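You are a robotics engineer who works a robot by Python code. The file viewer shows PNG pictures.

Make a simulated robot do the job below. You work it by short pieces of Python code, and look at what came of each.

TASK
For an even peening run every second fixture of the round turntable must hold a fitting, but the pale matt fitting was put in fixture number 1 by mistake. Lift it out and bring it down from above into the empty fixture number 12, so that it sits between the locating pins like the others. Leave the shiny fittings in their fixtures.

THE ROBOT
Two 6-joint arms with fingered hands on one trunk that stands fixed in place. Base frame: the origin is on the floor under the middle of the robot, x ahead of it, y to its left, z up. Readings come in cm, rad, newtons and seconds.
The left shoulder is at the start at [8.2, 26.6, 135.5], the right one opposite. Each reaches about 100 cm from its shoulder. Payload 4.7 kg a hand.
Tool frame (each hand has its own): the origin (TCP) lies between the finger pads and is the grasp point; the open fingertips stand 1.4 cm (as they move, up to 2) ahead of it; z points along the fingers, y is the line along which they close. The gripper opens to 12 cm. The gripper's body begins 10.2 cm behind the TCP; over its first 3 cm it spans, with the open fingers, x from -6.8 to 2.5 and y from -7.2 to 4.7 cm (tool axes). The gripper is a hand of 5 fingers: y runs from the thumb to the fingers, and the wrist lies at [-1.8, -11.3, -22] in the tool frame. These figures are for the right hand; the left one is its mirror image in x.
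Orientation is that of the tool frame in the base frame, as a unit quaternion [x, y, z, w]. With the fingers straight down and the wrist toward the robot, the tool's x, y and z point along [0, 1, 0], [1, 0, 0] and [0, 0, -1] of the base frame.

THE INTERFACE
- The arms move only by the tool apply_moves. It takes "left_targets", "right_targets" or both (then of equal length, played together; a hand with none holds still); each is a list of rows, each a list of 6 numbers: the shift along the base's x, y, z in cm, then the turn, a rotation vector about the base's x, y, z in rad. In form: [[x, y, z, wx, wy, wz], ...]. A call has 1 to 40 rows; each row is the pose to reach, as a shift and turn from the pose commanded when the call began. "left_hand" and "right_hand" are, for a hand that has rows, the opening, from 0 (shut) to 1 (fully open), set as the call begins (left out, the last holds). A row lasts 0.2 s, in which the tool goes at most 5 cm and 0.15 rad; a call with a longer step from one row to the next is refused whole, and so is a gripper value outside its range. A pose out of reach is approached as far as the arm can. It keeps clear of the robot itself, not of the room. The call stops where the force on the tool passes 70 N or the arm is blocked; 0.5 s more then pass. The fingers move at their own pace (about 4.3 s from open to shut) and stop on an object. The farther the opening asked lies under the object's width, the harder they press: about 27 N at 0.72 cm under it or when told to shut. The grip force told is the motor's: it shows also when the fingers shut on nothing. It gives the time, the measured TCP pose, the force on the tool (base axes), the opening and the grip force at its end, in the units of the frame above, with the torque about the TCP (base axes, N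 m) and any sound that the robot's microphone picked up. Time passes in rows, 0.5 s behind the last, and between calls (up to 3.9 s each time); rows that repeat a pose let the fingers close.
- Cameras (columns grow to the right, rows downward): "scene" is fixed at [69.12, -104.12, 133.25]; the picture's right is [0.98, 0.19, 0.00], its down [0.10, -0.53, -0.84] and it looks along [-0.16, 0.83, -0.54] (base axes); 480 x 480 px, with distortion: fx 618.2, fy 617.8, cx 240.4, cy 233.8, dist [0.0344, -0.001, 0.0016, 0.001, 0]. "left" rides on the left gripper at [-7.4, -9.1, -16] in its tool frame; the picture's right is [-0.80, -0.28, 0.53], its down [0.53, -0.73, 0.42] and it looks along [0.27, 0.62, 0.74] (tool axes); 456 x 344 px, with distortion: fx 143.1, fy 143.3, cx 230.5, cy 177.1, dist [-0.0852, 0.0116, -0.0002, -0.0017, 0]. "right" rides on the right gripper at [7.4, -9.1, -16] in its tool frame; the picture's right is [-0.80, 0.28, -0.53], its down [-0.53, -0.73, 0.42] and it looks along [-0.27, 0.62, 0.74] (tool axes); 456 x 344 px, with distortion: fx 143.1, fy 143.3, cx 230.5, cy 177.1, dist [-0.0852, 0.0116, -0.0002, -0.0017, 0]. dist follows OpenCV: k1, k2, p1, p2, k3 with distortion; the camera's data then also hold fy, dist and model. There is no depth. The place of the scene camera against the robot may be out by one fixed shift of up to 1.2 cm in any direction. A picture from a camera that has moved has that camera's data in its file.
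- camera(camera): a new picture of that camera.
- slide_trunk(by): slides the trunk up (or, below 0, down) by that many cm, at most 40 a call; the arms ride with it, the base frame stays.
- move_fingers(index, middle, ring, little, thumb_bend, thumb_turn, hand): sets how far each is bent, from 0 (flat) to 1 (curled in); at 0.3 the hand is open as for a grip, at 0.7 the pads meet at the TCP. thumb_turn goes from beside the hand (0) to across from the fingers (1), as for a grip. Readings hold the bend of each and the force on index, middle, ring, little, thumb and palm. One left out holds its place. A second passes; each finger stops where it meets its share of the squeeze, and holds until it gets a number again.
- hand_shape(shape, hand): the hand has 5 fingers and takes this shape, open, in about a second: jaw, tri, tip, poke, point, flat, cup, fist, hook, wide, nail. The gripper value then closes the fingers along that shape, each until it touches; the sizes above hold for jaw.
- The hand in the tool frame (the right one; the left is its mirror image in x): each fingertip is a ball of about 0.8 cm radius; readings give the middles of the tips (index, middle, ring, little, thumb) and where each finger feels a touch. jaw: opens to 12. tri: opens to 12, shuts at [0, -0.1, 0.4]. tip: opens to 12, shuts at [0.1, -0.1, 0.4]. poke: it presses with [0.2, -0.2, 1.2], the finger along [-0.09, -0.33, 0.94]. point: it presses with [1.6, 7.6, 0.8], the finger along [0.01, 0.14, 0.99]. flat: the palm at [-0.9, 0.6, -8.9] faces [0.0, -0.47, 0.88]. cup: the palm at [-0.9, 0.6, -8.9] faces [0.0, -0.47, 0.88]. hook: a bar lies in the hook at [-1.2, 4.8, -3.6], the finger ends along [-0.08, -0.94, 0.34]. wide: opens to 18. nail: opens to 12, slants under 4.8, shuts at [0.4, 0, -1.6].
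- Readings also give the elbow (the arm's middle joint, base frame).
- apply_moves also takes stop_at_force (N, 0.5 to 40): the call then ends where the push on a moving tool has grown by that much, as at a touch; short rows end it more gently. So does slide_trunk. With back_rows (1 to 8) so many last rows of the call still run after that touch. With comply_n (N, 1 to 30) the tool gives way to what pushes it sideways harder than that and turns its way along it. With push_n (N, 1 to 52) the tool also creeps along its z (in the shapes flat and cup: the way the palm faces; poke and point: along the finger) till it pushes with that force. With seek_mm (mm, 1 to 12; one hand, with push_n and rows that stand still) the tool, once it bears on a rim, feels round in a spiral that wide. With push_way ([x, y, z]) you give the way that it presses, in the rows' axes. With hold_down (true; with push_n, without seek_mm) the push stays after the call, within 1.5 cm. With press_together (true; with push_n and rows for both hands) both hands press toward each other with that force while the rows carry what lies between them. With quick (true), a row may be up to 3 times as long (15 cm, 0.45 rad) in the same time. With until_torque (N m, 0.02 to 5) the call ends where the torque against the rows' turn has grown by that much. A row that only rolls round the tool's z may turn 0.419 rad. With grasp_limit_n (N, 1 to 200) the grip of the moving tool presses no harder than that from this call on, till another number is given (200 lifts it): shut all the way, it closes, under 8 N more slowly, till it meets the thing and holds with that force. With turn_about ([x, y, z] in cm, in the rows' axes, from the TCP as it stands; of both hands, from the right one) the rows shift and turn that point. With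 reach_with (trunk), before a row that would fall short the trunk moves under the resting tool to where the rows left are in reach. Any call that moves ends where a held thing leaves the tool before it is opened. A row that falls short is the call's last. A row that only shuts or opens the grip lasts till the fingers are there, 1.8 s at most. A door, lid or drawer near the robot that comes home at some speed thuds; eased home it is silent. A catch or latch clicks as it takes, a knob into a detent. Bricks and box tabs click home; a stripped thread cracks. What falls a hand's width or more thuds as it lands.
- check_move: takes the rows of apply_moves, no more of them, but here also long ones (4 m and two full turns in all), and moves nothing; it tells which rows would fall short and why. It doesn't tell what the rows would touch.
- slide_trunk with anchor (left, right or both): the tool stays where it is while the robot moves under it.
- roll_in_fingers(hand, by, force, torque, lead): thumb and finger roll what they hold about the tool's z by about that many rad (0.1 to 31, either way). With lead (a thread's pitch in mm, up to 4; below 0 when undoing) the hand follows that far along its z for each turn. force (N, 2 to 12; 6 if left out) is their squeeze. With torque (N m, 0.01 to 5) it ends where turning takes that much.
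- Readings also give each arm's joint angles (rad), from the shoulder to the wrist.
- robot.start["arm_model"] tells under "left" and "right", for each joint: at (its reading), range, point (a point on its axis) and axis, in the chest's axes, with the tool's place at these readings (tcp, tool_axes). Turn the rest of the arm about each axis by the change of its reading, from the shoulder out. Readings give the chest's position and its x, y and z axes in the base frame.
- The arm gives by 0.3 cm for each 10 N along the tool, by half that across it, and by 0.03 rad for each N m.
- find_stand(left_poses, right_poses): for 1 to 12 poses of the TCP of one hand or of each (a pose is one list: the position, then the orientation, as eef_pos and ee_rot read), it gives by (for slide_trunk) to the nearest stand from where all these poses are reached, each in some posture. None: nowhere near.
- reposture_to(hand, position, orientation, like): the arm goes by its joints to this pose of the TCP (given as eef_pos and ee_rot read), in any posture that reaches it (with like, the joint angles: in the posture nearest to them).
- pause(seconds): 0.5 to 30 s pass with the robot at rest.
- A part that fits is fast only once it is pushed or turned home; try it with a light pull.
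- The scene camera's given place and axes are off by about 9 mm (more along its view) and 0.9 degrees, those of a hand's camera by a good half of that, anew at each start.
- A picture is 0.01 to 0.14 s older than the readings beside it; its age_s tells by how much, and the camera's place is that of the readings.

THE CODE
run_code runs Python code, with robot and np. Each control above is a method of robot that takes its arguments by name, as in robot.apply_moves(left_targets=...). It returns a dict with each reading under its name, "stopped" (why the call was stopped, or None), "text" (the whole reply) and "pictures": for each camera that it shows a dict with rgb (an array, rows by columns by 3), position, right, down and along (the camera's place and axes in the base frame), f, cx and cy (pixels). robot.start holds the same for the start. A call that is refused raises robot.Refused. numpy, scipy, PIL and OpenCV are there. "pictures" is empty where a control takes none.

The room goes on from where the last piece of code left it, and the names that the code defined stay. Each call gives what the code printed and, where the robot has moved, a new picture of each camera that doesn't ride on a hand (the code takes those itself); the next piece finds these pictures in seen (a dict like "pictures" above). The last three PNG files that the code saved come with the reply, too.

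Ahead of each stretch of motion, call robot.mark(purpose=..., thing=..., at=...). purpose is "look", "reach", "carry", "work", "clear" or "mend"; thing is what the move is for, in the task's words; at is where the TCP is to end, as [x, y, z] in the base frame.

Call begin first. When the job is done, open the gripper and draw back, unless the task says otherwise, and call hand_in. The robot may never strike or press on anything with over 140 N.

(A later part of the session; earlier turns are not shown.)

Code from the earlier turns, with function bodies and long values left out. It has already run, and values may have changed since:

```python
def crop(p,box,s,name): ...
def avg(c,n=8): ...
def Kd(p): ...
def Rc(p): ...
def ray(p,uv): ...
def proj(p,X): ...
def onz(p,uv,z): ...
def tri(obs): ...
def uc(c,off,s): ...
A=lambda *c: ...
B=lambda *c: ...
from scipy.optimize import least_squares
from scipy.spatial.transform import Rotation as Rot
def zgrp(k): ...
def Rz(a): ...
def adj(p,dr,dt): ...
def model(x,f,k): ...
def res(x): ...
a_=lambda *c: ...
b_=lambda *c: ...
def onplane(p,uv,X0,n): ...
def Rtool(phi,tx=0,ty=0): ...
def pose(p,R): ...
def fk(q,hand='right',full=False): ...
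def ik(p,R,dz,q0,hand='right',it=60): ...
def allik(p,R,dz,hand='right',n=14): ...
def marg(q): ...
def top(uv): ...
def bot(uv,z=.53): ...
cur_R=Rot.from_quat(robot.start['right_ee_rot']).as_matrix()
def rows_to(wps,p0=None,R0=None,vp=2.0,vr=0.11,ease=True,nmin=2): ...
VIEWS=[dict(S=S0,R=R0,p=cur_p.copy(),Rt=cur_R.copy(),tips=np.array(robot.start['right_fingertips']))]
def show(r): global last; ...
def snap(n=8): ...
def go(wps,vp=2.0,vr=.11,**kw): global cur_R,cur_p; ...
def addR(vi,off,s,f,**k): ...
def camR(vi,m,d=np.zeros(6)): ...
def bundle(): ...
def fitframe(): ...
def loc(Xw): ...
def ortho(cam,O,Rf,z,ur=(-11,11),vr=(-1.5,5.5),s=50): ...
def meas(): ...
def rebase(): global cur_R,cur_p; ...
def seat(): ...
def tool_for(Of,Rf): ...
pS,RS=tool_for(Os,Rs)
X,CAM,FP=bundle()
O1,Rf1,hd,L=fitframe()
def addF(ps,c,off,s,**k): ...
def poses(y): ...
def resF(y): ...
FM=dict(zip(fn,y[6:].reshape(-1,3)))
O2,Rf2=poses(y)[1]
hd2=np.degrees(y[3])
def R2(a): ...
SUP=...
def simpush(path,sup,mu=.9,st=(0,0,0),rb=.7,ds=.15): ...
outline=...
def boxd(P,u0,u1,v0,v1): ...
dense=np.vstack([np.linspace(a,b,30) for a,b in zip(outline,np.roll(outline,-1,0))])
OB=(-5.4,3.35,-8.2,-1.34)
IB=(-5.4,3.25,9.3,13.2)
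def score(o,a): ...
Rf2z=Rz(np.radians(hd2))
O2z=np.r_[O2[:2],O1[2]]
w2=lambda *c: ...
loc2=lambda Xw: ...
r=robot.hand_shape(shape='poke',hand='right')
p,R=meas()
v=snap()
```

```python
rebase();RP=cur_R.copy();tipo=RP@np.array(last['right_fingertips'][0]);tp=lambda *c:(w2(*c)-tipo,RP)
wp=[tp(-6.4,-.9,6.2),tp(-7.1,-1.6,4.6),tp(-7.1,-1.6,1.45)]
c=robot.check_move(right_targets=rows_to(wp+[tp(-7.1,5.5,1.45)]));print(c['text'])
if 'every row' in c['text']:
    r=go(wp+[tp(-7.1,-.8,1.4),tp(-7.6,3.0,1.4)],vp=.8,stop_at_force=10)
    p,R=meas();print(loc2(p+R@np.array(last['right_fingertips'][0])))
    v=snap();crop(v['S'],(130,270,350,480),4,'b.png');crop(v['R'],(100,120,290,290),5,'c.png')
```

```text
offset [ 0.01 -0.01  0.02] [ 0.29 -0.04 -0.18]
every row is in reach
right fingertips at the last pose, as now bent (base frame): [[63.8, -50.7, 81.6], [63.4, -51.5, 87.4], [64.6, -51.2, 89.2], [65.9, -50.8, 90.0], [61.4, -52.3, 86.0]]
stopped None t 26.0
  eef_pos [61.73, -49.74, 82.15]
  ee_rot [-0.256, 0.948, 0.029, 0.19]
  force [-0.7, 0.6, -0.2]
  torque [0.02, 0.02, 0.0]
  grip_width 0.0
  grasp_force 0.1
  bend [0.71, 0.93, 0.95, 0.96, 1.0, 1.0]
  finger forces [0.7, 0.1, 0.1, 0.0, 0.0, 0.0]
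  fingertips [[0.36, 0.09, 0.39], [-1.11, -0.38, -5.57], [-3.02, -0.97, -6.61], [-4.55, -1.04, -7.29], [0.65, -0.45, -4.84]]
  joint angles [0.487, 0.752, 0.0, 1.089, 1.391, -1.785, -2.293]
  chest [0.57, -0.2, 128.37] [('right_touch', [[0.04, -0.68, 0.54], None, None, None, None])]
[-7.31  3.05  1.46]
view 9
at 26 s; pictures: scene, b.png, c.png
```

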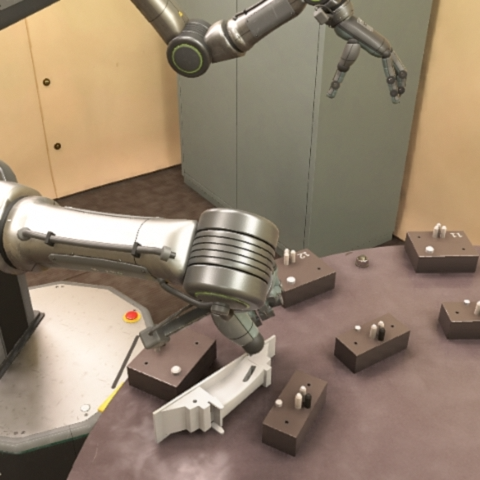

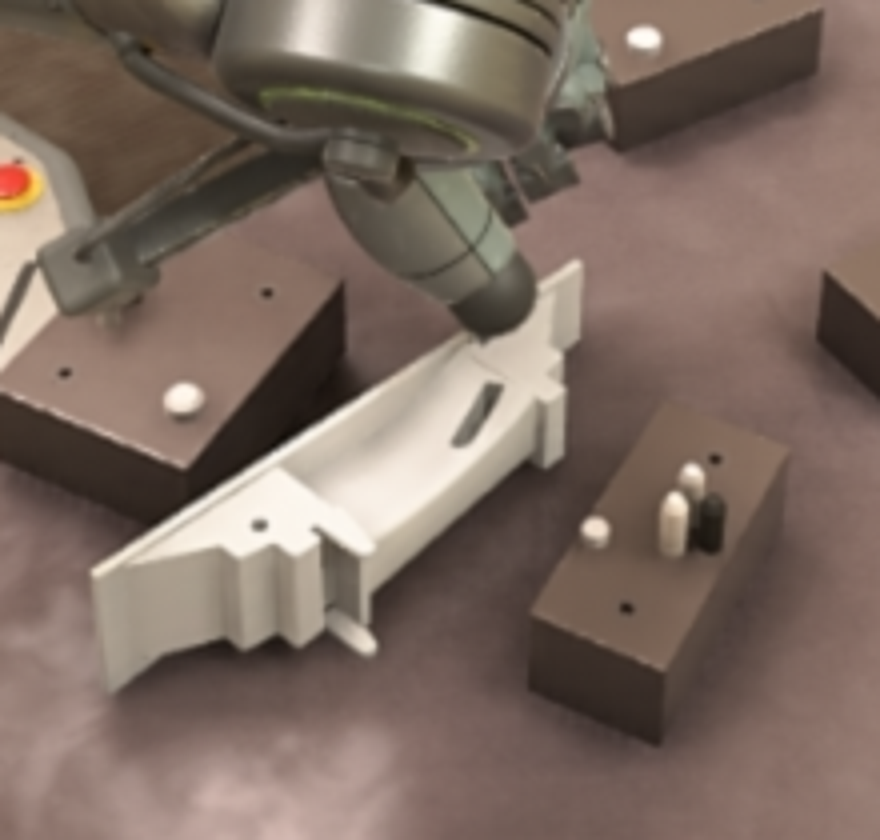

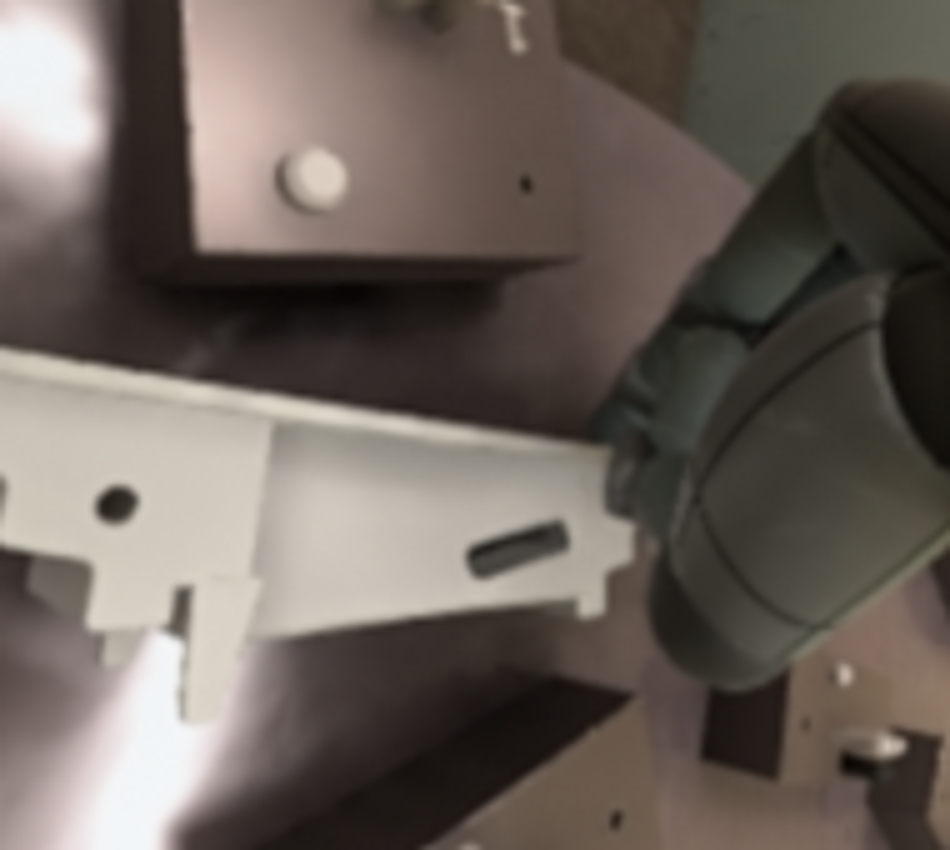

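```python
FM['BS']=np.array([-9.5,.1,-.15])
def fitpose(obs,O0,R0_,planar=False,prior=None):
    def ps(y): return (O0+np.r_[y[:2],0],Rz(y[2])@R0_) if planar else (O0+y[:3],R0_@Rot.from_rotvec(y[3:]).as_matrix())
    def res(y):
        O_,R_=ps(y);r=np.ravel([proj(c,O_+R_@FM[n])[0]-uv for c,n,uv in obs]);return r if prior is None else np.r_[r,.3*y/prior]
    s=least_squares(res,np.zeros(3 if planar else 6));print('fit rms',np.sqrt(np.mean(s.fun**2)),np.abs(s.fun).max());return ps(s.x)
def ob(c,off,s,**k): return [(c,n,uc(cc,off,s)) for n,cc in k.items()]
o=ob(CAM['S'],(130,270),4,TB=(94,572),BB=(110,695),H=(259,525),TS=(580,261),P5b=(243,650),P7b=(300,648),Q8=(548,404))+ob(camR(9,X[56:62]),(100,120),5,H=(117,504),P7=(84,630),fin=(201,721),Q7=(603,613))
O3,Rf3=fitpose(o,O2z,Rf2z,True);h=lambda R:np.degrees(np.arctan2(R[1,0],R[0,0]))%360
st=(*loc2(O3)[:2],np.radians(h(Rf3)-hd2));print(score(np.array(st[:2]),st[2]));fl=R2(-st[2])@(np.array([-7.31,3.05])-st[:2]);print(fl)
for e in [(-7.3,5.6),(-8.3,5.7),(-9,5.9),(-9.6,6.1)]:
    print(e)
    for mu in [.7,1.0,1.5]:
        o_,a,uc_=simpush([(-7.31,3.05),e],'ends',mu,st,rb=-fl[1]-.14);print('  ',mu,score(o_,a),round(uc_,1))
```

```text
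fit rms 0.6427719552404183 1.6998777481118168
hd 236.7 com [0.39 3.2 ] gapO 2.08 gapI 2.58 index 0.16 thumb 2.32
[-6.89 -0.77]
(-7.3, 5.6)
   0.7 hd 226.7 com [0.3  4.41] gapO 2.36 gapI 0.61 index 1.36 thumb 1.40 -6.9
   1.0 hd 226.4 com [0.22 4.4 ] gapO 2.30 gapI 0.60 index 1.36 thumb 1.42 -6.9
   1.5 hd 226.3 com [0.2  4.41] gapO 2.29 gapI 0.59 index 1.36 thumb 1.42 -6.8
(-8.3, 5.7)
   0.7 hd 227.7 com [0.26 4.22] gapO 2.25 gapI 0.87 index 1.16 thumb 1.56 -7.9
   1.0 hd 227.1 com [0.11 4.19] gapO 2.12 gapI 0.86 index 1.14 thumb 1.61 -7.8
   1.5 hd 226.9 com [-0.06  4.25] gapO 2.10 gapI 0.79 index 1.19 thumb 1.56 -7.6
(-9, 5.9)
   0.7 hd 227.9 com [0.25 4.15] gapO 2.20 gapI 0.96 index 1.09 thumb 1.62 -8.7
   1.0 hd 227.4 com [0.12 4.11] gapO 2.08 gapI 0.96 index 1.06 thumb 1.67 -8.6
   1.5 hd 227.3 com [-0.03  4.17] gapO 2.08 gapI 0.90 index 1.11 thumb 1.62 -8.4
(-9.6, 6.1)
   0.7 hd 228.0 com [0.24 4.1 ] gapO 2.16 gapI 1.01 index 1.04 thumb 1.67 -9.3
   1.0 hd 227.5 com [0.12 4.06] gapO 2.05 gapI 1.02 index 1.01 thumb 1.72 -9.2
   1.5 hd 227.5 com [-0.    4.12] gapO 2.05 gapI 0.96 index 1.06 thumb 1.67 -9.1
at 26 s; pictures: none, as the robot has not moved
```

```python
rebase();tipo=cur_R@np.array(last['right_fingertips'][0]);RP=cur_R.copy()
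r=go([tp(-7.7,5.65,1.45)],vp=.5,stop_at_force=6)
r=go([tp(-7.9,5.0,2.2),tp(-7.5,4.8,6.0),tp(-3.5,4.5,9.0)],vp=1.6)
r=robot.hand_shape(shape='tri',hand='right');show(r)
v=snap();crop(v['S'],(140,320,330,460),6,'b.png');crop(v['R'],(90,120,260,280),6,'c.png')
```

```text
offset [-0.08  0.05  0.05] [-0.15 -0.04  0.2 ]
stopped None t 27.8
  eef_pos [64.3, -50.1, 82.05]
  ee_rot [-0.256, 0.947, 0.03, 0.192]
  force [-0.4, 0.3, -0.5]
  torque [0.0, -0.01, 0.0]
  grip_width 0.0
  grasp_force 0.0
  bend [0.71, 0.93, 0.95, 0.96, 1.0, 1.0]
  finger forces [0.6, 0.0, 0.0, 0.0, 0.0, 0.1]
  fingertips [[0.36, 0.09, 0.39], [-1.11, -0.38, -5.57], [-3.02, -0.97, -6.61], [-4.55, -1.04, -7.29], [0.65, -0.45, -4.84]]
  joint angles [0.574, 0.731, 0.0, 0.942, 1.34, -1.792, -2.365]
  chest [0.59, -0.19, 128.38] [('right_touch', [[0.18, -0.63, 0.49], None, None, None, None])]
stopped None t 29.8
  eef_pos [62.11, -53.73, 89.67]
  ee_rot [-0.255, 0.948, 0.03, 0.19]
  force [-0.5, 0.1, -0.1]
  torque [0.0, 0.02, 0.01]
  grip_width 0.0
  grasp_force 0.0
  bend [0.71, 0.93, 0.95, 0.96, 1.0, 1.0]
  finger forces [0.0, 0.1, 0.1, 0.1, 0.0, 0.0]
  fingertips [[0.36, 0.09, 0.39], [-1.11, -0.38, -5.57], [-3.02, -0.97, -6.61], [-4.55, -1.04, -7.29], [0.65, -0.45, -4.84]]
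  joint angles [0.548, 0.864, 0.0, 1.084, 1.487, -1.869, -2.255]
  chest [0.57, -0.23, 128.37] []
stopped None t 30.7
  eef_pos [62.11, -53.74, 89.69]
  ee_rot [-0.255, 0.948, 0.028, 0.19]
  force [1.0, 1.0, 0.1]
  torque [-0.02, -0.01, -0.01]
  grip_width 10.85
  grasp_force 0.1
  bend [0.33, 0.36, 0.95, 0.96, 0.34, 0.98]
  finger forces [0.0, 0.0, 0.0, 0.0, 0.0, 0.1]
  fingertips [[0.86, 6.07, 0.69], [-1.06, 5.87, 0.48], [-3.02, -0.97, -6.61], [-4.33, -1.02, -7.29], [-0.02, -6.51, 0.29]]
  joint angles [0.548, 0.864, 0.0, 1.084, 1.485, -1.869, -2.255]
  chest [0.57, -0.22, 128.37] []
view 10
at 31 s; pictures: scene, b.png, c.png
```

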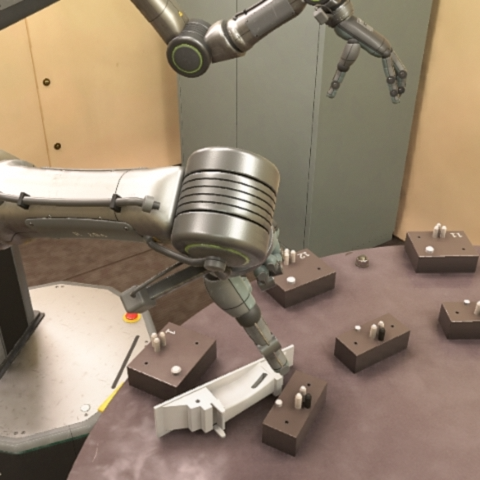

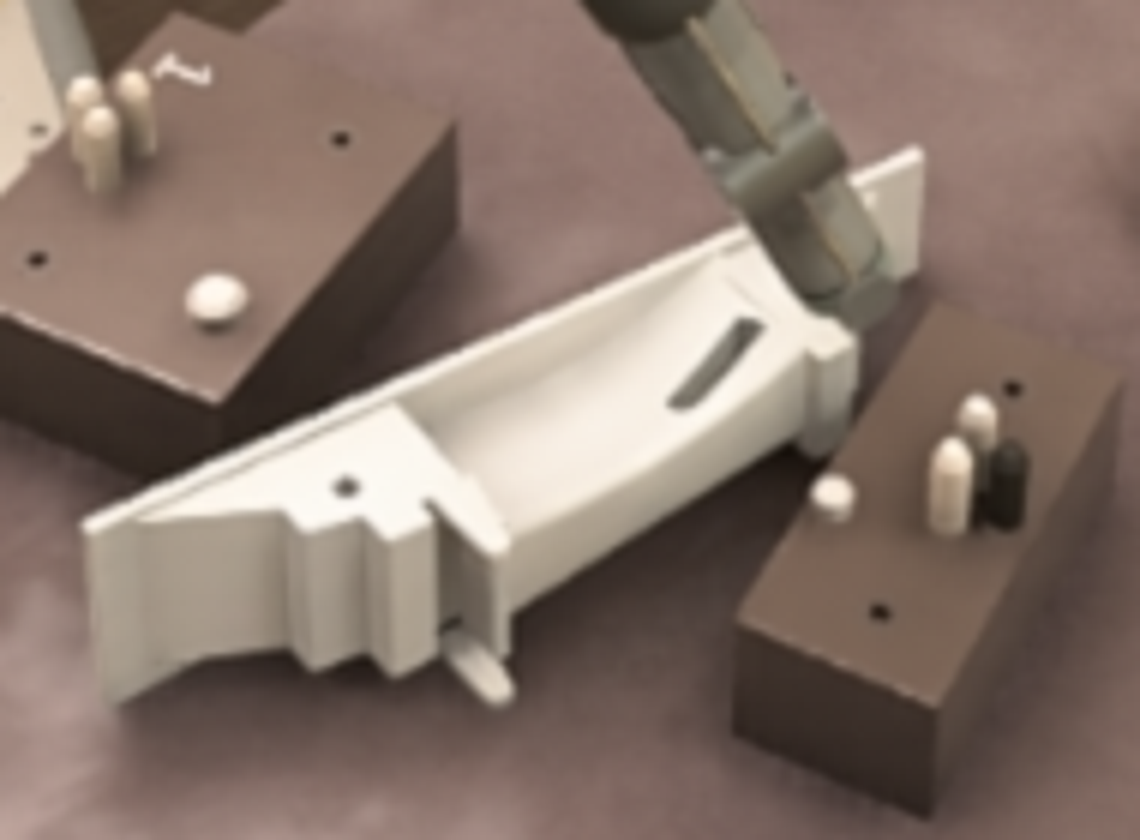

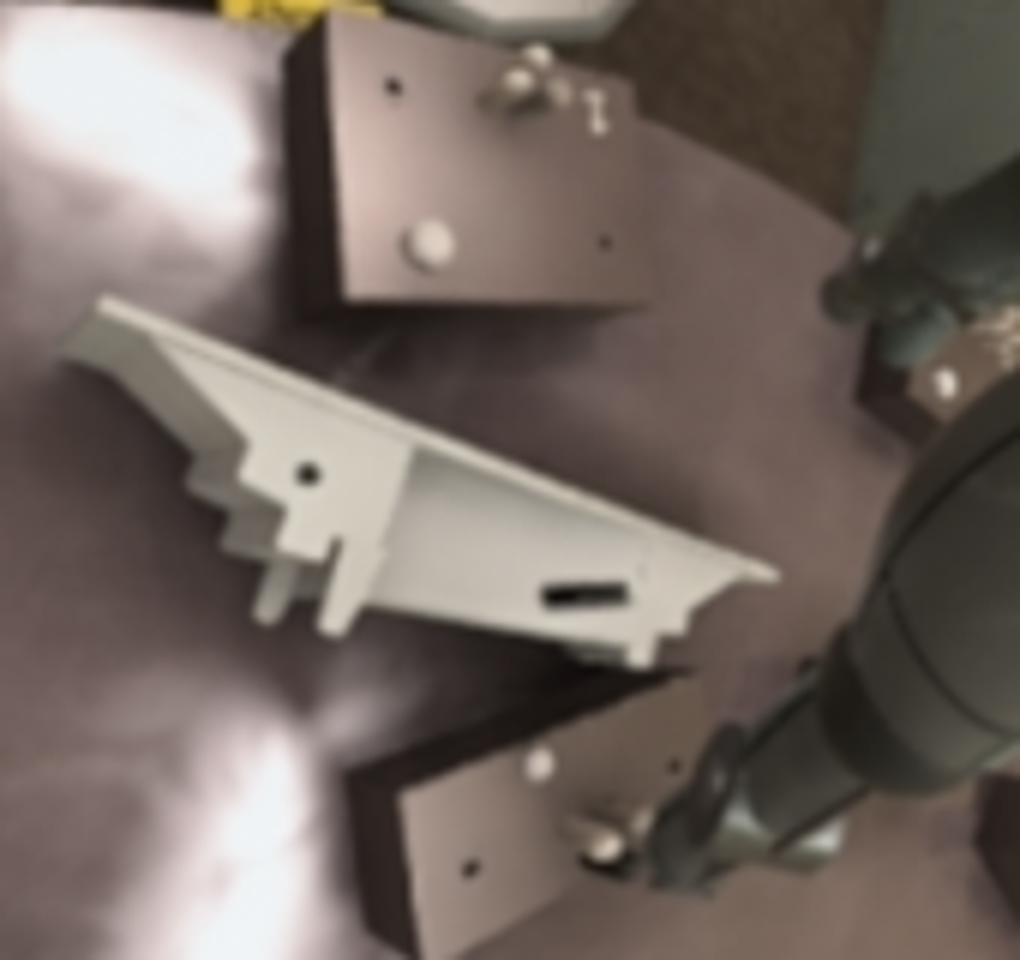

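```python
o10=((90,120),6)
addR(10,*o10,1,oa=(394,86),ob=(605,242),obt=(431,243),c4=(345,301),ia=(471,868),ib=(675,765),ibt=(539,764),d1=(400,796),d1b=(342,772));addR(10,*o10,0,obt=(946,382))
addR(9,(100,120),5,1,obt=(317,178),ob=(526,184),ib=(616,820),c4=(196,251),c3=(581,258),d2=(637,695));addR(9,(100,120),5,0,ibt=(843,675),ia=(807,723))
X,CAM,FP=bundle()
o=ob(CAM['S'],(140,320),6,TB=(85,526),BB=(112,709),H=(346,487),TS=(919,148),P5b=(311,672),P7b=(393,679),P5=(306,533),P7=(388,542),Q8=(828,360),tab=(509,698))+ob(CAM[10],*o10,TB=(101,300),BB=(55,353),H=(308,473),TS=(781,577),P5=(239,478),P7=(277,548),P5b=(185,487),P7b=(219,549),tab=(264,622),fin=(332,634),Q7=(655,667))
O3,Rf3=fitpose(o,O2z,Rf2z,True);hd3=h(Rf3);print(O3,hd3);print(score(loc2(O3)[:2],np.radians(hd3-hd2)))
loc3=lambda Xw:(Xw-O3)@Rf3
rebase()
G=O3+Rf3@[.55,1.6,2.15]
for dph,tx,ty in [(0,2.5,-22),(-2,2.5,-22),(-2,4,-22),(0,4,-22),(-2,4,-20)]:
    RG=Rtool(hd3-90+dph,tx,ty);print(dph,tx,ty,ik(G,RG,-7,last['right_joint angles'],it=200),robot.check_move(right_targets=rows_to([(G+[0,0,3.5],RG),(G,RG)]))['text'].split('\n')[0])
```

```text
rms 0.8043138820629373 C [ 95.43 -67.05  83.09] [0.13 0.15 0.07] th 132.20660134294843 0.23787336061087944 z [ 0.44  0.44  1.75  1.81 -2.9   0.04]
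scene [ 0.26 -0.22 -0.33] [ 0.7  -1.51  1.42] hand [-0.2  -0.63 -0.01] [-0.56  0.01 -0.27] [0.07 0.07 0.08]
{'TB': array([ 53.05, -60.69,  84.69]), 'TS': array([ 67.73, -48.62,  83.14]), 'H': array([ 57.42, -59.05,  84.15]), 'BB': array([ 53.11, -60.55,  79.98]), 'estop': array([18.39, 14.93, 27.57])} [0.06 0.07 0.1 ]
[[-0.06  0.02  0.03 -0.01  0.   -0.  ]
 [ 0.05  0.03 -0.01  0.01  0.01 -0.02]
 [ 0.01 -0.01  0.02  0.   -0.01  0.  ]
 [-0.03  0.04 -0.04  0.01 -0.02 -0.03]
 [ 0.12  0.05  0.02 -0.02  0.01  0.05]
 [ 0.08  0.    0.11 -0.04  0.07 -0.  ]
 [-0.05 -0.05  0.02  0.02 -0.01  0.02]
 [-0.07  0.03 -0.04 -0.   -0.04 -0.03]
 [ 0.03 -0.03 -0.08  0.01 -0.    0.03]]
[[-0.09 -0.69  0.12 -0.74 -0.14 -0.09  0.19  0.14  0.01 -0.19  0.64 -0.25 -1.13  0.48 -0.05 -0.89  1.19  0.18 -0.6   0.03 -0.39  0.88 -0.48 -0.54
  -0.71 -0.45  0.37 -0.12 -0.29]
 [-0.93  0.05 -0.8   0.64  0.07  0.23 -0.5  -0.11  0.04 -0.13 -0.64 -0.3  -0.05 -0.06  0.62  0.72  0.05  0.47  0.24  0.51 -0.24  0.38 -0.1  -1.55
  -0.76 -0.31  0.28  0.14 -1.1 ]]
fit rms 0.4176470200241559 1.0942053604790658
[ 59.57 -56.29  80.19] 226.66210471992855
hd 226.7 com [0.54 4.25] gapO 2.32 gapI 0.77 index 1.20 thumb 1.56
offset [ 0.18  0.07 -0.  ] [-0.09 -0.03 -0.13]
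0 2.5 -22 (array([ 0.71,  0.79,  0.  ,  0.56,  1.16, -1.97, -2.9 ]), np.float64(8.065031710056691e-06)) every row is in reach
-2 2.5 -22 (array([ 0.69,  0.8 ,  0.  ,  0.59,  1.19, -1.96, -2.86]), np.float64(6.702543650932049e-05)) every row is in reach
-2 4 -22 (array([ 0.66,  0.8 ,  0.  ,  0.67,  1.21, -1.94, -2.82]), np.float64(2.3437135278676806e-05)) every row is in reach
0 4 -22 (array([ 0.68,  0.8 ,  0.  ,  0.64,  1.18, -1.96, -2.87]), np.float64(3.8504098348330255e-05)) every row is in reach
-2 4 -20 (array([ 0.67,  0.79,  0.  ,  0.67,  1.18, -1.95, -2.8 ]), np.float64(1.86056146577779e-05)) every row is in reach
at 31 s; pictures: scene
```

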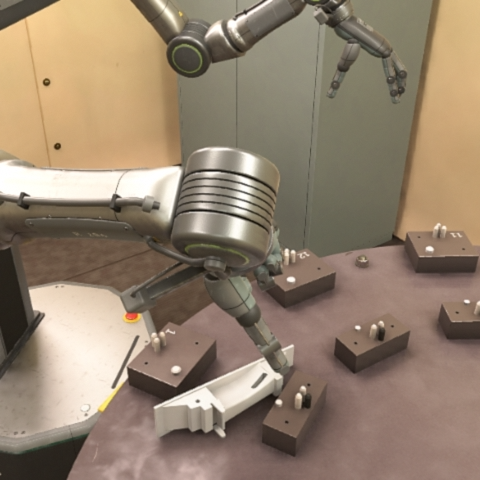

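```python
RG=Rtool(hd3-91.5,3,-22)
robot.mark(purpose='mend',thing='pale matt fitting',at=[float(v) for v in G])
r=go([(G+[0,0,5.2],Rtool(hd3-96,5,-22))],vp=.5,vr=.025,right_hand=.39)
rebase()
if last['right_grip_width']<5.0:
    r=go([(G+[0,0,2.8],RG),(G,RG)],vp=.5,vr=.03,stop_at_force=5)
p,R=meas();print(loc3(p),loc3(p+np.array(last['right_fingertips'])@R.T),np.degrees(Rot.from_matrix(R@RG.T).as_rotvec()))
v=snap();crop(v['S'],(130,280,350,480),4,'b.png');crop(v['R'],(130,120,290,290),6,'c.png')
```

```text
stopped None t 33.5
  eef_pos [60.08, -57.8, 87.51]
  ee_rot [-0.346, 0.918, 0.028, 0.193]
  force [0.2, -0.5, -0.1]
  torque [0.03, -0.02, -0.02]
  grip_width 4.76
  grasp_force 0.0
  bend [0.55, 0.55, 0.95, 0.96, 0.54, 1.0]
  finger forces [0.0, 0.1, 0.0, 0.0, 0.0, 0.0]
  fingertips [[0.96, 3.15, 0.52], [-1.04, 3.23, 0.42], [-3.02, -0.97, -6.61], [-4.38, -1.04, -7.38], [-0.02, -3.29, 0.34]]
  joint angles [0.578, 0.873, 0.0, 0.93, 1.379, -1.963, -2.571]
  chest [0.58, -0.23, 128.37] []
offset [-0.28 -0.02 -0.03] [ 0.23  0.18 -0.27]
stopped None t 36.3
  eef_pos [60.64, -57.88, 82.3]
  ee_rot [-0.384, 0.903, 0.047, 0.188]
  force [-0.5, -0.8, -0.3]
  torque [0.01, -0.01, 0.01]
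  grip_width 4.76
  grasp_force 0.0
  bend [0.55, 0.54, 0.95, 0.96, 0.54, 1.0]
  finger forces [0.0, 0.0, 0.0, 0.0, 0.1, 0.0]
  fingertips [[0.96, 3.15, 0.52], [-1.04, 3.23, 0.42], [-3.02, -0.97, -6.61], [-4.38, -1.04, -7.38], [-0.02, -3.29, 0.34]]
  joint angles [0.661, 0.801, 0.0, 0.663, 1.211, -1.958, -2.834]
  chest [0.59, -0.23, 128.37] []
[0.43 1.87 2.11] [[ 1.05 -1.24  1.08]
 [-0.76 -1.33  1.92]
 [ 0.13  2.41  9.41]
 [-0.84  2.43 10.64]
 [ 0.35  5.17  2.  ]] [-0.22 -0.36  0.25]
view 11
at 36 s; pictures: scene, b.png, c.png
```

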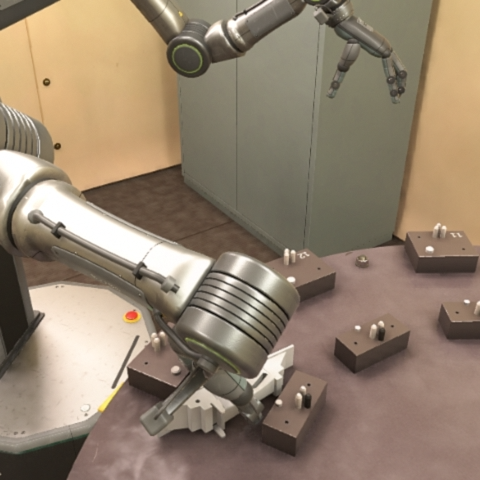

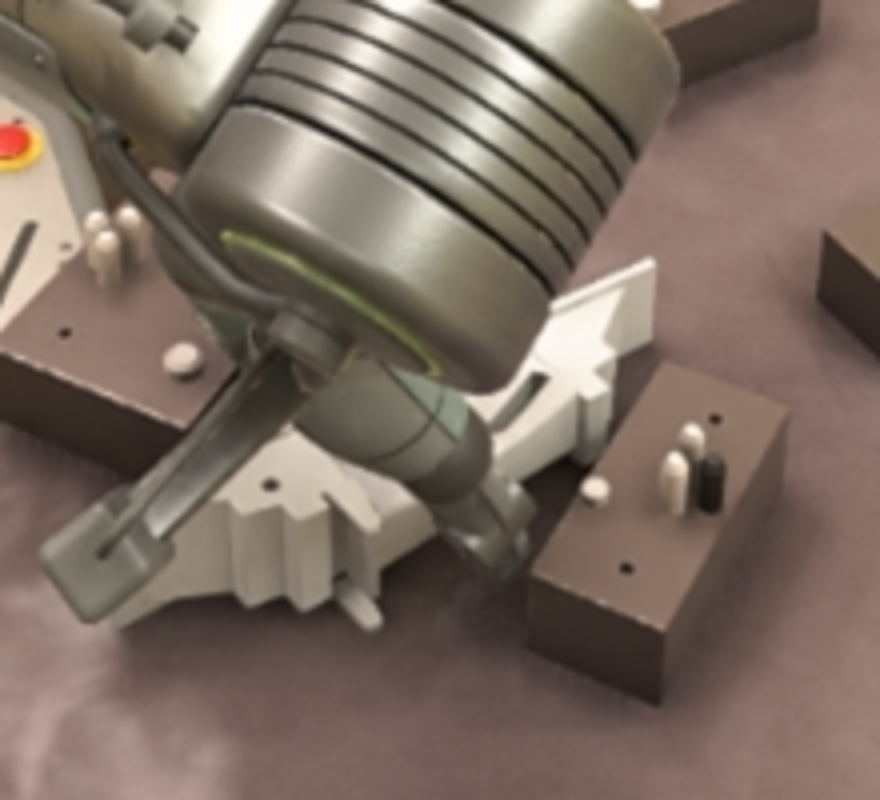

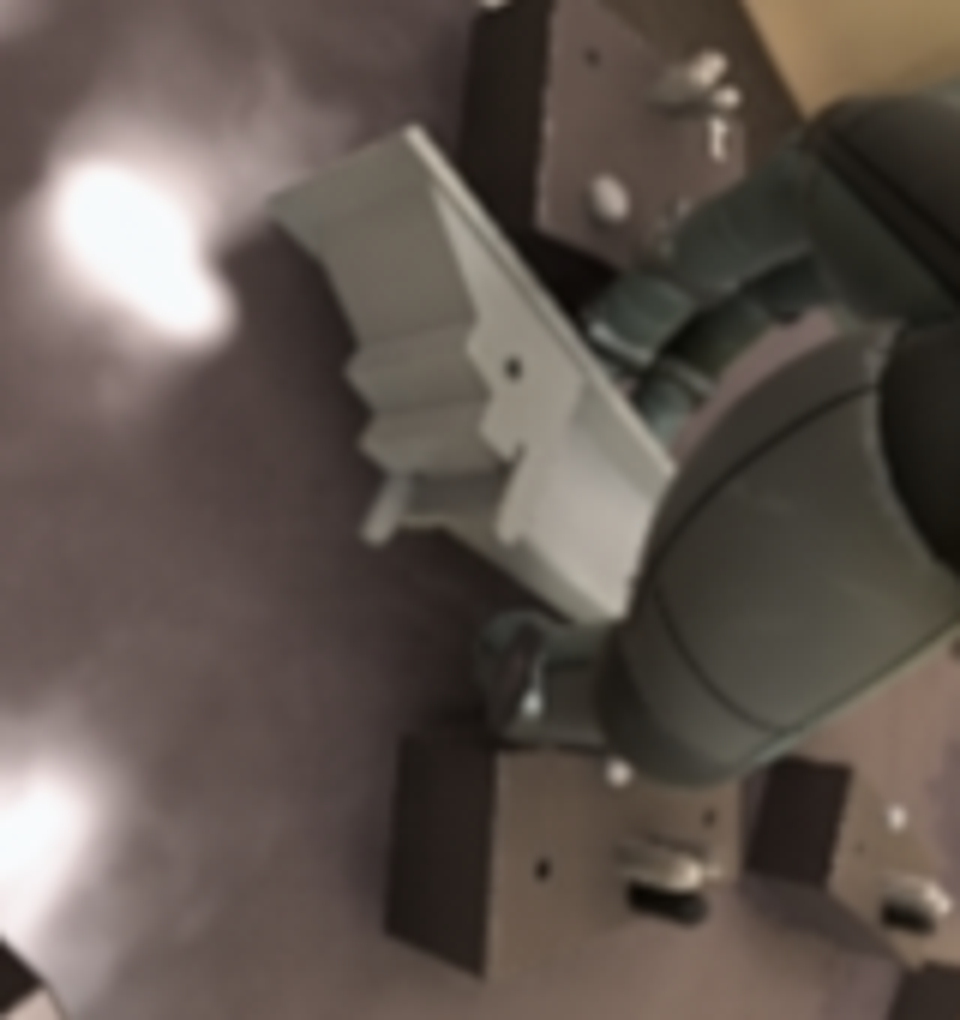

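```python
rebase()
d=Rf3@[.15,-.2,0]
r=robot.apply_moves(right_targets=[[*map(float,d),0,0,0]]*6,right_hand=0.0,grasp_limit_n=14);show(r);print(r.get('right_mean force'))
v=snap();crop(v['R'],(130,120,290,290),5,'a.png')
rebase()
robot.mark(purpose='carry',thing='pale matt fitting',at=[float(v) for v in pS])
if min(np.array(r['right_finger forces'])[[0,1,4]])>3:
    r=robot.apply_moves(right_targets=[[0,0,z,0,0,0] for z in (.25,.55,.8,.8,.8,.8)]);show(r);print(r.get('right_mean force'))
    v=snap();crop(v['S'],(130,280,350,480),4,'b.png');crop(v['R'],(130,120,290,290),5,'c.png')
```

```text
offset [ 0.28 -0.1  -0.04] [-0.22 -0.36  0.25]
stopped None t 38.1
  eef_pos [60.45, -57.96, 82.18]
  ee_rot [-0.384, 0.903, 0.047, 0.187]
  force [0.7, 0.2, 0.3]
  torque [0.05, -0.02, 0.04]
  grip_width 3.34
  grasp_force 14.1
  bend [0.6, 0.6, 0.99, 1.0, 0.59, 1.0]
  finger forces [5.8, 5.6, 0.0, 0.0, 11.7, 0.1]
  fingertips [[1.0, 2.35, 0.37], [-1.13, 2.37, 0.38], [-2.86, -0.84, -7.19], [-4.3, -0.81, -7.93], [-0.04, -2.43, 0.3]]
  joint angles [0.653, 0.803, 0.0, 0.679, 1.216, -1.96, -2.827]
  chest [0.59, -0.24, 128.37] [('right_touch', [[0.93, 1.78, 0.43], [-1.14, 1.76, 0.42], None, None, [-0.05, -1.71, 0.33]])]
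[-0.09, 0.13, -0.21]
view 12
offset [-0.19 -0.08 -0.12] [-0.04  0.1   0.01]
stopped None t 39.8
  eef_pos [60.35, -57.83, 83.21]
  ee_rot [-0.384, 0.903, 0.047, 0.186]
  force [0.0, 0.5, -2.7]
  torque [0.01, -0.01, -0.02]
  grip_width 3.34
  grasp_force 13.5
  bend [0.6, 0.6, 1.0, 1.0, 0.59, 1.0]
  finger forces [6.1, 5.4, 0.1, 0.0, 11.6, 0.0]
  fingertips [[1.0, 2.35, 0.37], [-1.13, 2.37, 0.38], [-3.04, -0.51, -7.81], [-4.36, -0.63, -8.35], [-0.04, -2.43, 0.3]]
  joint angles [0.646, 0.812, 0.0, 0.71, 1.234, -1.974, -2.801]
  chest [0.62, -0.26, 128.37] [('right_touch', [[0.98, 1.79, 0.42], [-1.04, 1.82, 0.29], None, None, [0.04, -1.67, 0.33]])]
[0.04, 0.07, -3.08]
view 13
at 40 s; pictures: scene, a.png, b.png, c.png
```

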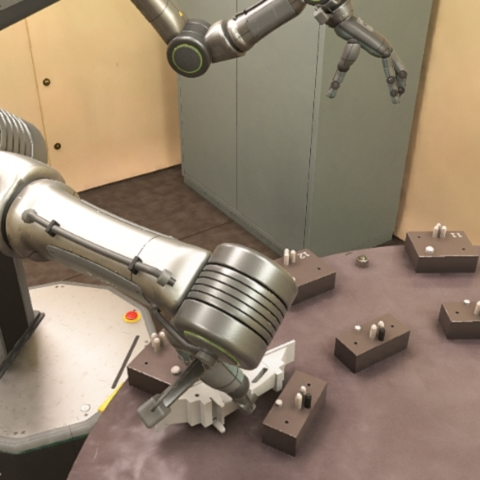

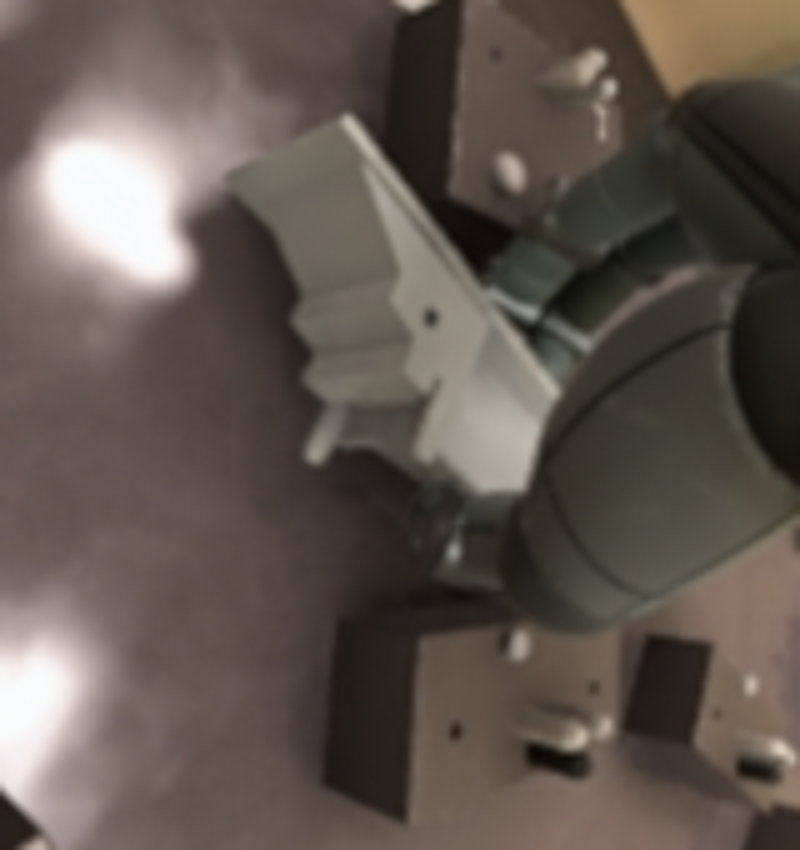

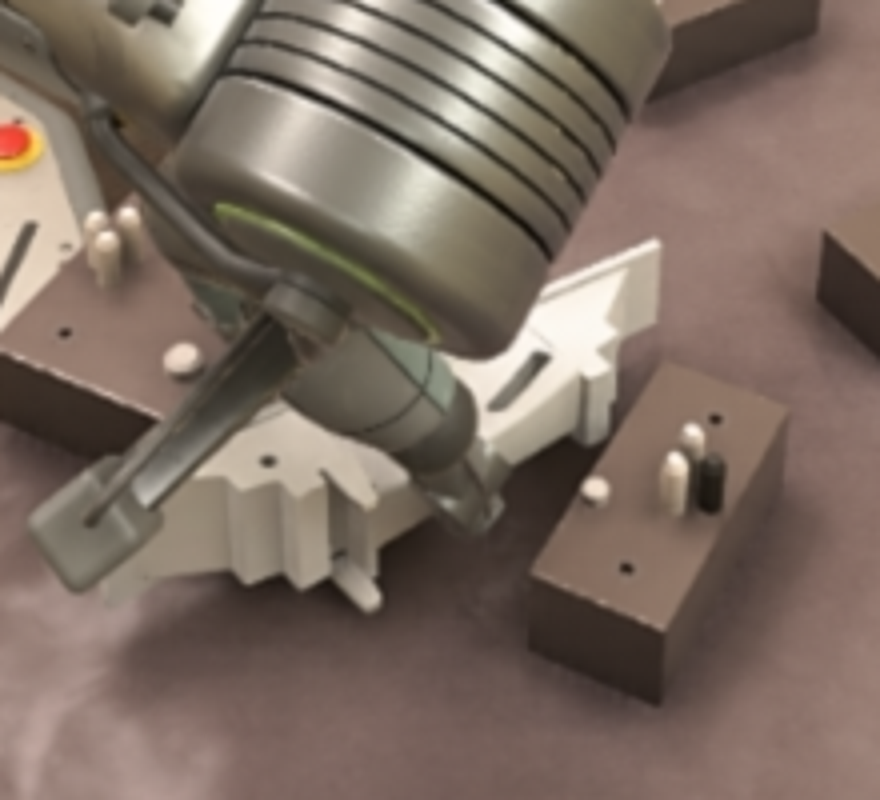

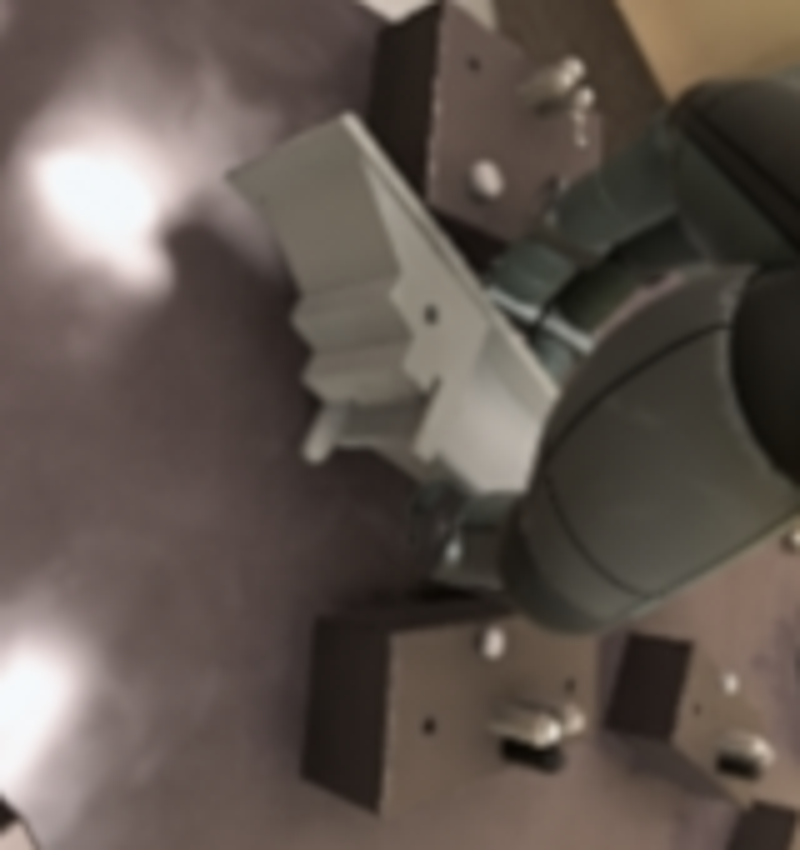

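```python
p12,R12=VIEWS[12]['p'],VIEWS[12]['Rt'];tF=R12.T@(O3-p12);RF=R12.T@Rf3
Os,Rs=seat();pS,RS=tool_for(Os,Rs)
p,R=meas();cur_p,cur_R=p,R
lift=[(p+Rf3@[0,-.35,2.3],Rtool(hd3-91.5,4.5,-22)),(p+Rf3@[-.2,-1.3,4.3],Rtool(hd3-94,5,-22)),(p+Rf3@[-1,-2.5,5.4],Rtool(hd3-100,4,-22))]
q=last['right_joint angles']
for w_ in lift: print(ik(*w_,-7,q,it=200))
c=robot.check_move(right_targets=rows_to(lift+[(pS+[0,0,3.4],RS)]));print(c['text'])
if 'every row' in c['text']:
    r=go(lift,vp=.55,vr=.03)
    v=snap();crop(v['S'],(130,230,350,450),4,'b.png');crop(v['R'],(130,120,290,290),5,'c.png')
```

```text
(array([ 0.63,  0.83,  0.  ,  0.81,  1.28, -1.99, -2.73]), np.float64(6.306279204495463e-05))
(array([ 0.57,  0.86,  0.  ,  0.96,  1.37, -1.98, -2.58]), np.float64(1.55579457274108e-05))
(array([ 0.52,  0.88,  0.  ,  1.07,  1.46, -1.93, -2.4 ]), np.float64(6.220776773745061e-06))
every row is in reach
right fingertips at the last pose, as now bent (base frame): [[69.2, -37.5, 87.5], [70.5, -39.0, 88.3], [67.8, -39.6, 96.7], [68.5, -40.4, 97.8], [66.2, -41.3, 88.2]]
stopped None t 42.7
  eef_pos [59.26, -55.33, 88.41]
  ee_rot [-0.314, 0.93, 0.026, 0.19]
  force [-0.7, -0.1, -3.1]
  torque [0.02, -0.03, -0.02]
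  grip_width 3.34
  grasp_force 14.2
  bend [0.6, 0.6, 1.0, 1.0, 0.59, 1.0]
  finger forces [6.1, 5.5, 0.0, 0.1, 11.6, 0.1]
  fingertips [[1.0, 2.35, 0.37], [-1.13, 2.37, 0.38], [-3.04, -0.51, -7.81], [-4.36, -0.63, -8.35], [-0.04, -2.43, 0.3]]
  joint angles [0.501, 0.887, 0.0, 1.105, 1.478, -1.922, -2.384]
  chest [0.58, -0.26, 128.37] [('right_touch', [[0.95, 1.8, 0.37], [-1.14, 1.86, 0.43], None, None, [-0.01, -1.74, 0.3]])]
view 14
at 43 s; pictures: scene, b.png, c.png
```

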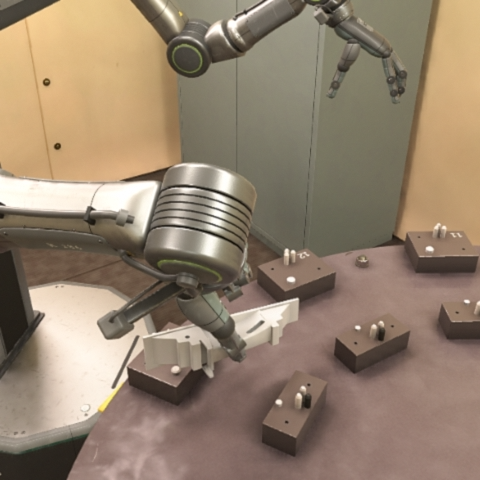

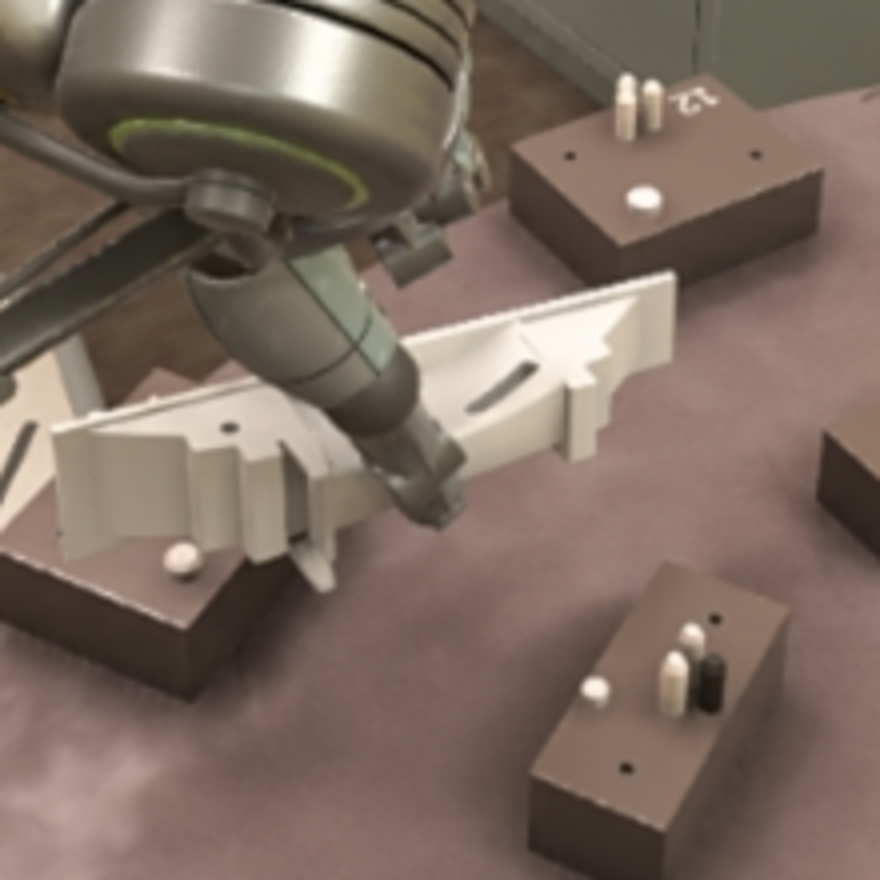

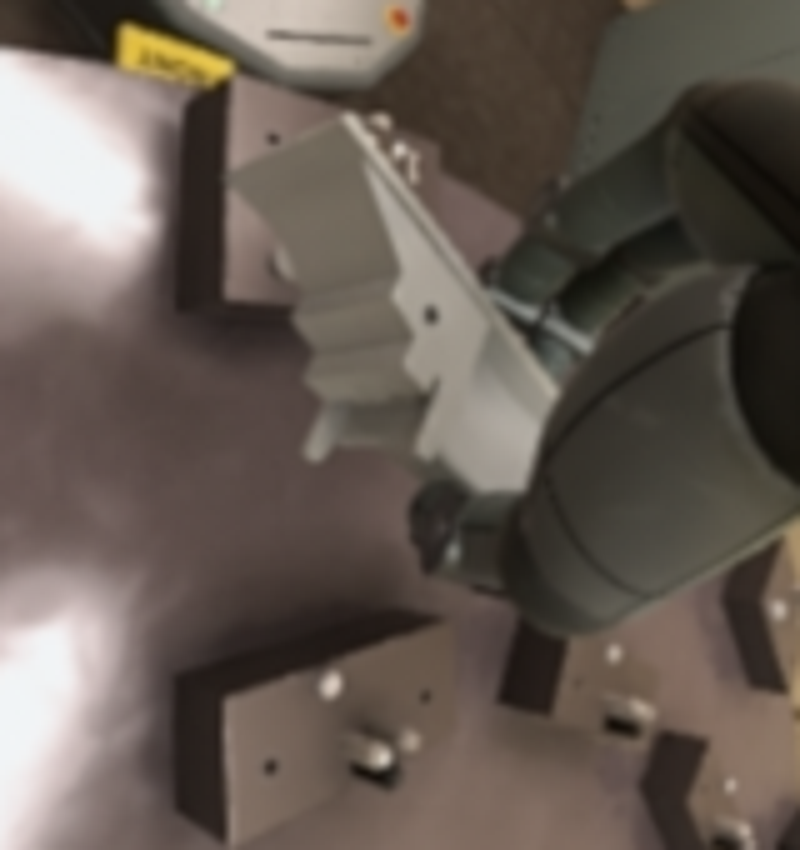

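```python
a=(cur_p,cur_R);b=(pS+[0,0,3.5],RS)
def mid(a,b,f,dz=0): return (a[0]+f*(b[0]-a[0])+[0,0,dz],Rot.from_rotvec(f*Rot.from_matrix(b[1]@a[1].T).as_rotvec()).as_matrix()@a[1])
robot.mark(purpose='carry',thing='pale matt fitting',at=[float(v) for v in pS])
r=go([mid(a,b,.12,.7),mid(a,b,.85,.5),b],vp=1.1,vr=.08)
v=snap(12);crop(v['S'],(240,180,420,380),5,'b.png');crop(v['R'],(130,110,290,290),6,'c.png')
```

```text
stopped None t 47.9
  eef_pos [67.92, -39.65, 88.53]
  ee_rot [0.402, 0.895, -0.105, 0.16]
  force [-0.7, 0.0, -2.9]
  torque [0.01, 0.02, 0.02]
  grip_width 3.34
  grasp_force 14.0
  bend [0.6, 0.6, 1.0, 1.0, 0.59, 1.0]
  finger forces [6.2, 6.1, 0.0, 0.0, 12.2, 0.1]
  fingertips [[1.0, 2.35, 0.37], [-1.13, 2.37, 0.38], [-3.04, -0.51, -7.81], [-4.36, -0.63, -8.35], [-0.04, -2.43, 0.3]]
  joint angles [0.394, 0.524, 0.0, 1.78, 0.588, -1.436, -0.607]
  chest [0.67, -0.04, 128.3] [('right_touch', [[0.97, 1.79, 0.4], [-1.08, 1.81, 0.41], None, None, [-0.04, -1.66, 0.16]])]
view 15
at 48 s; pictures: scene, b.png, c.png
```

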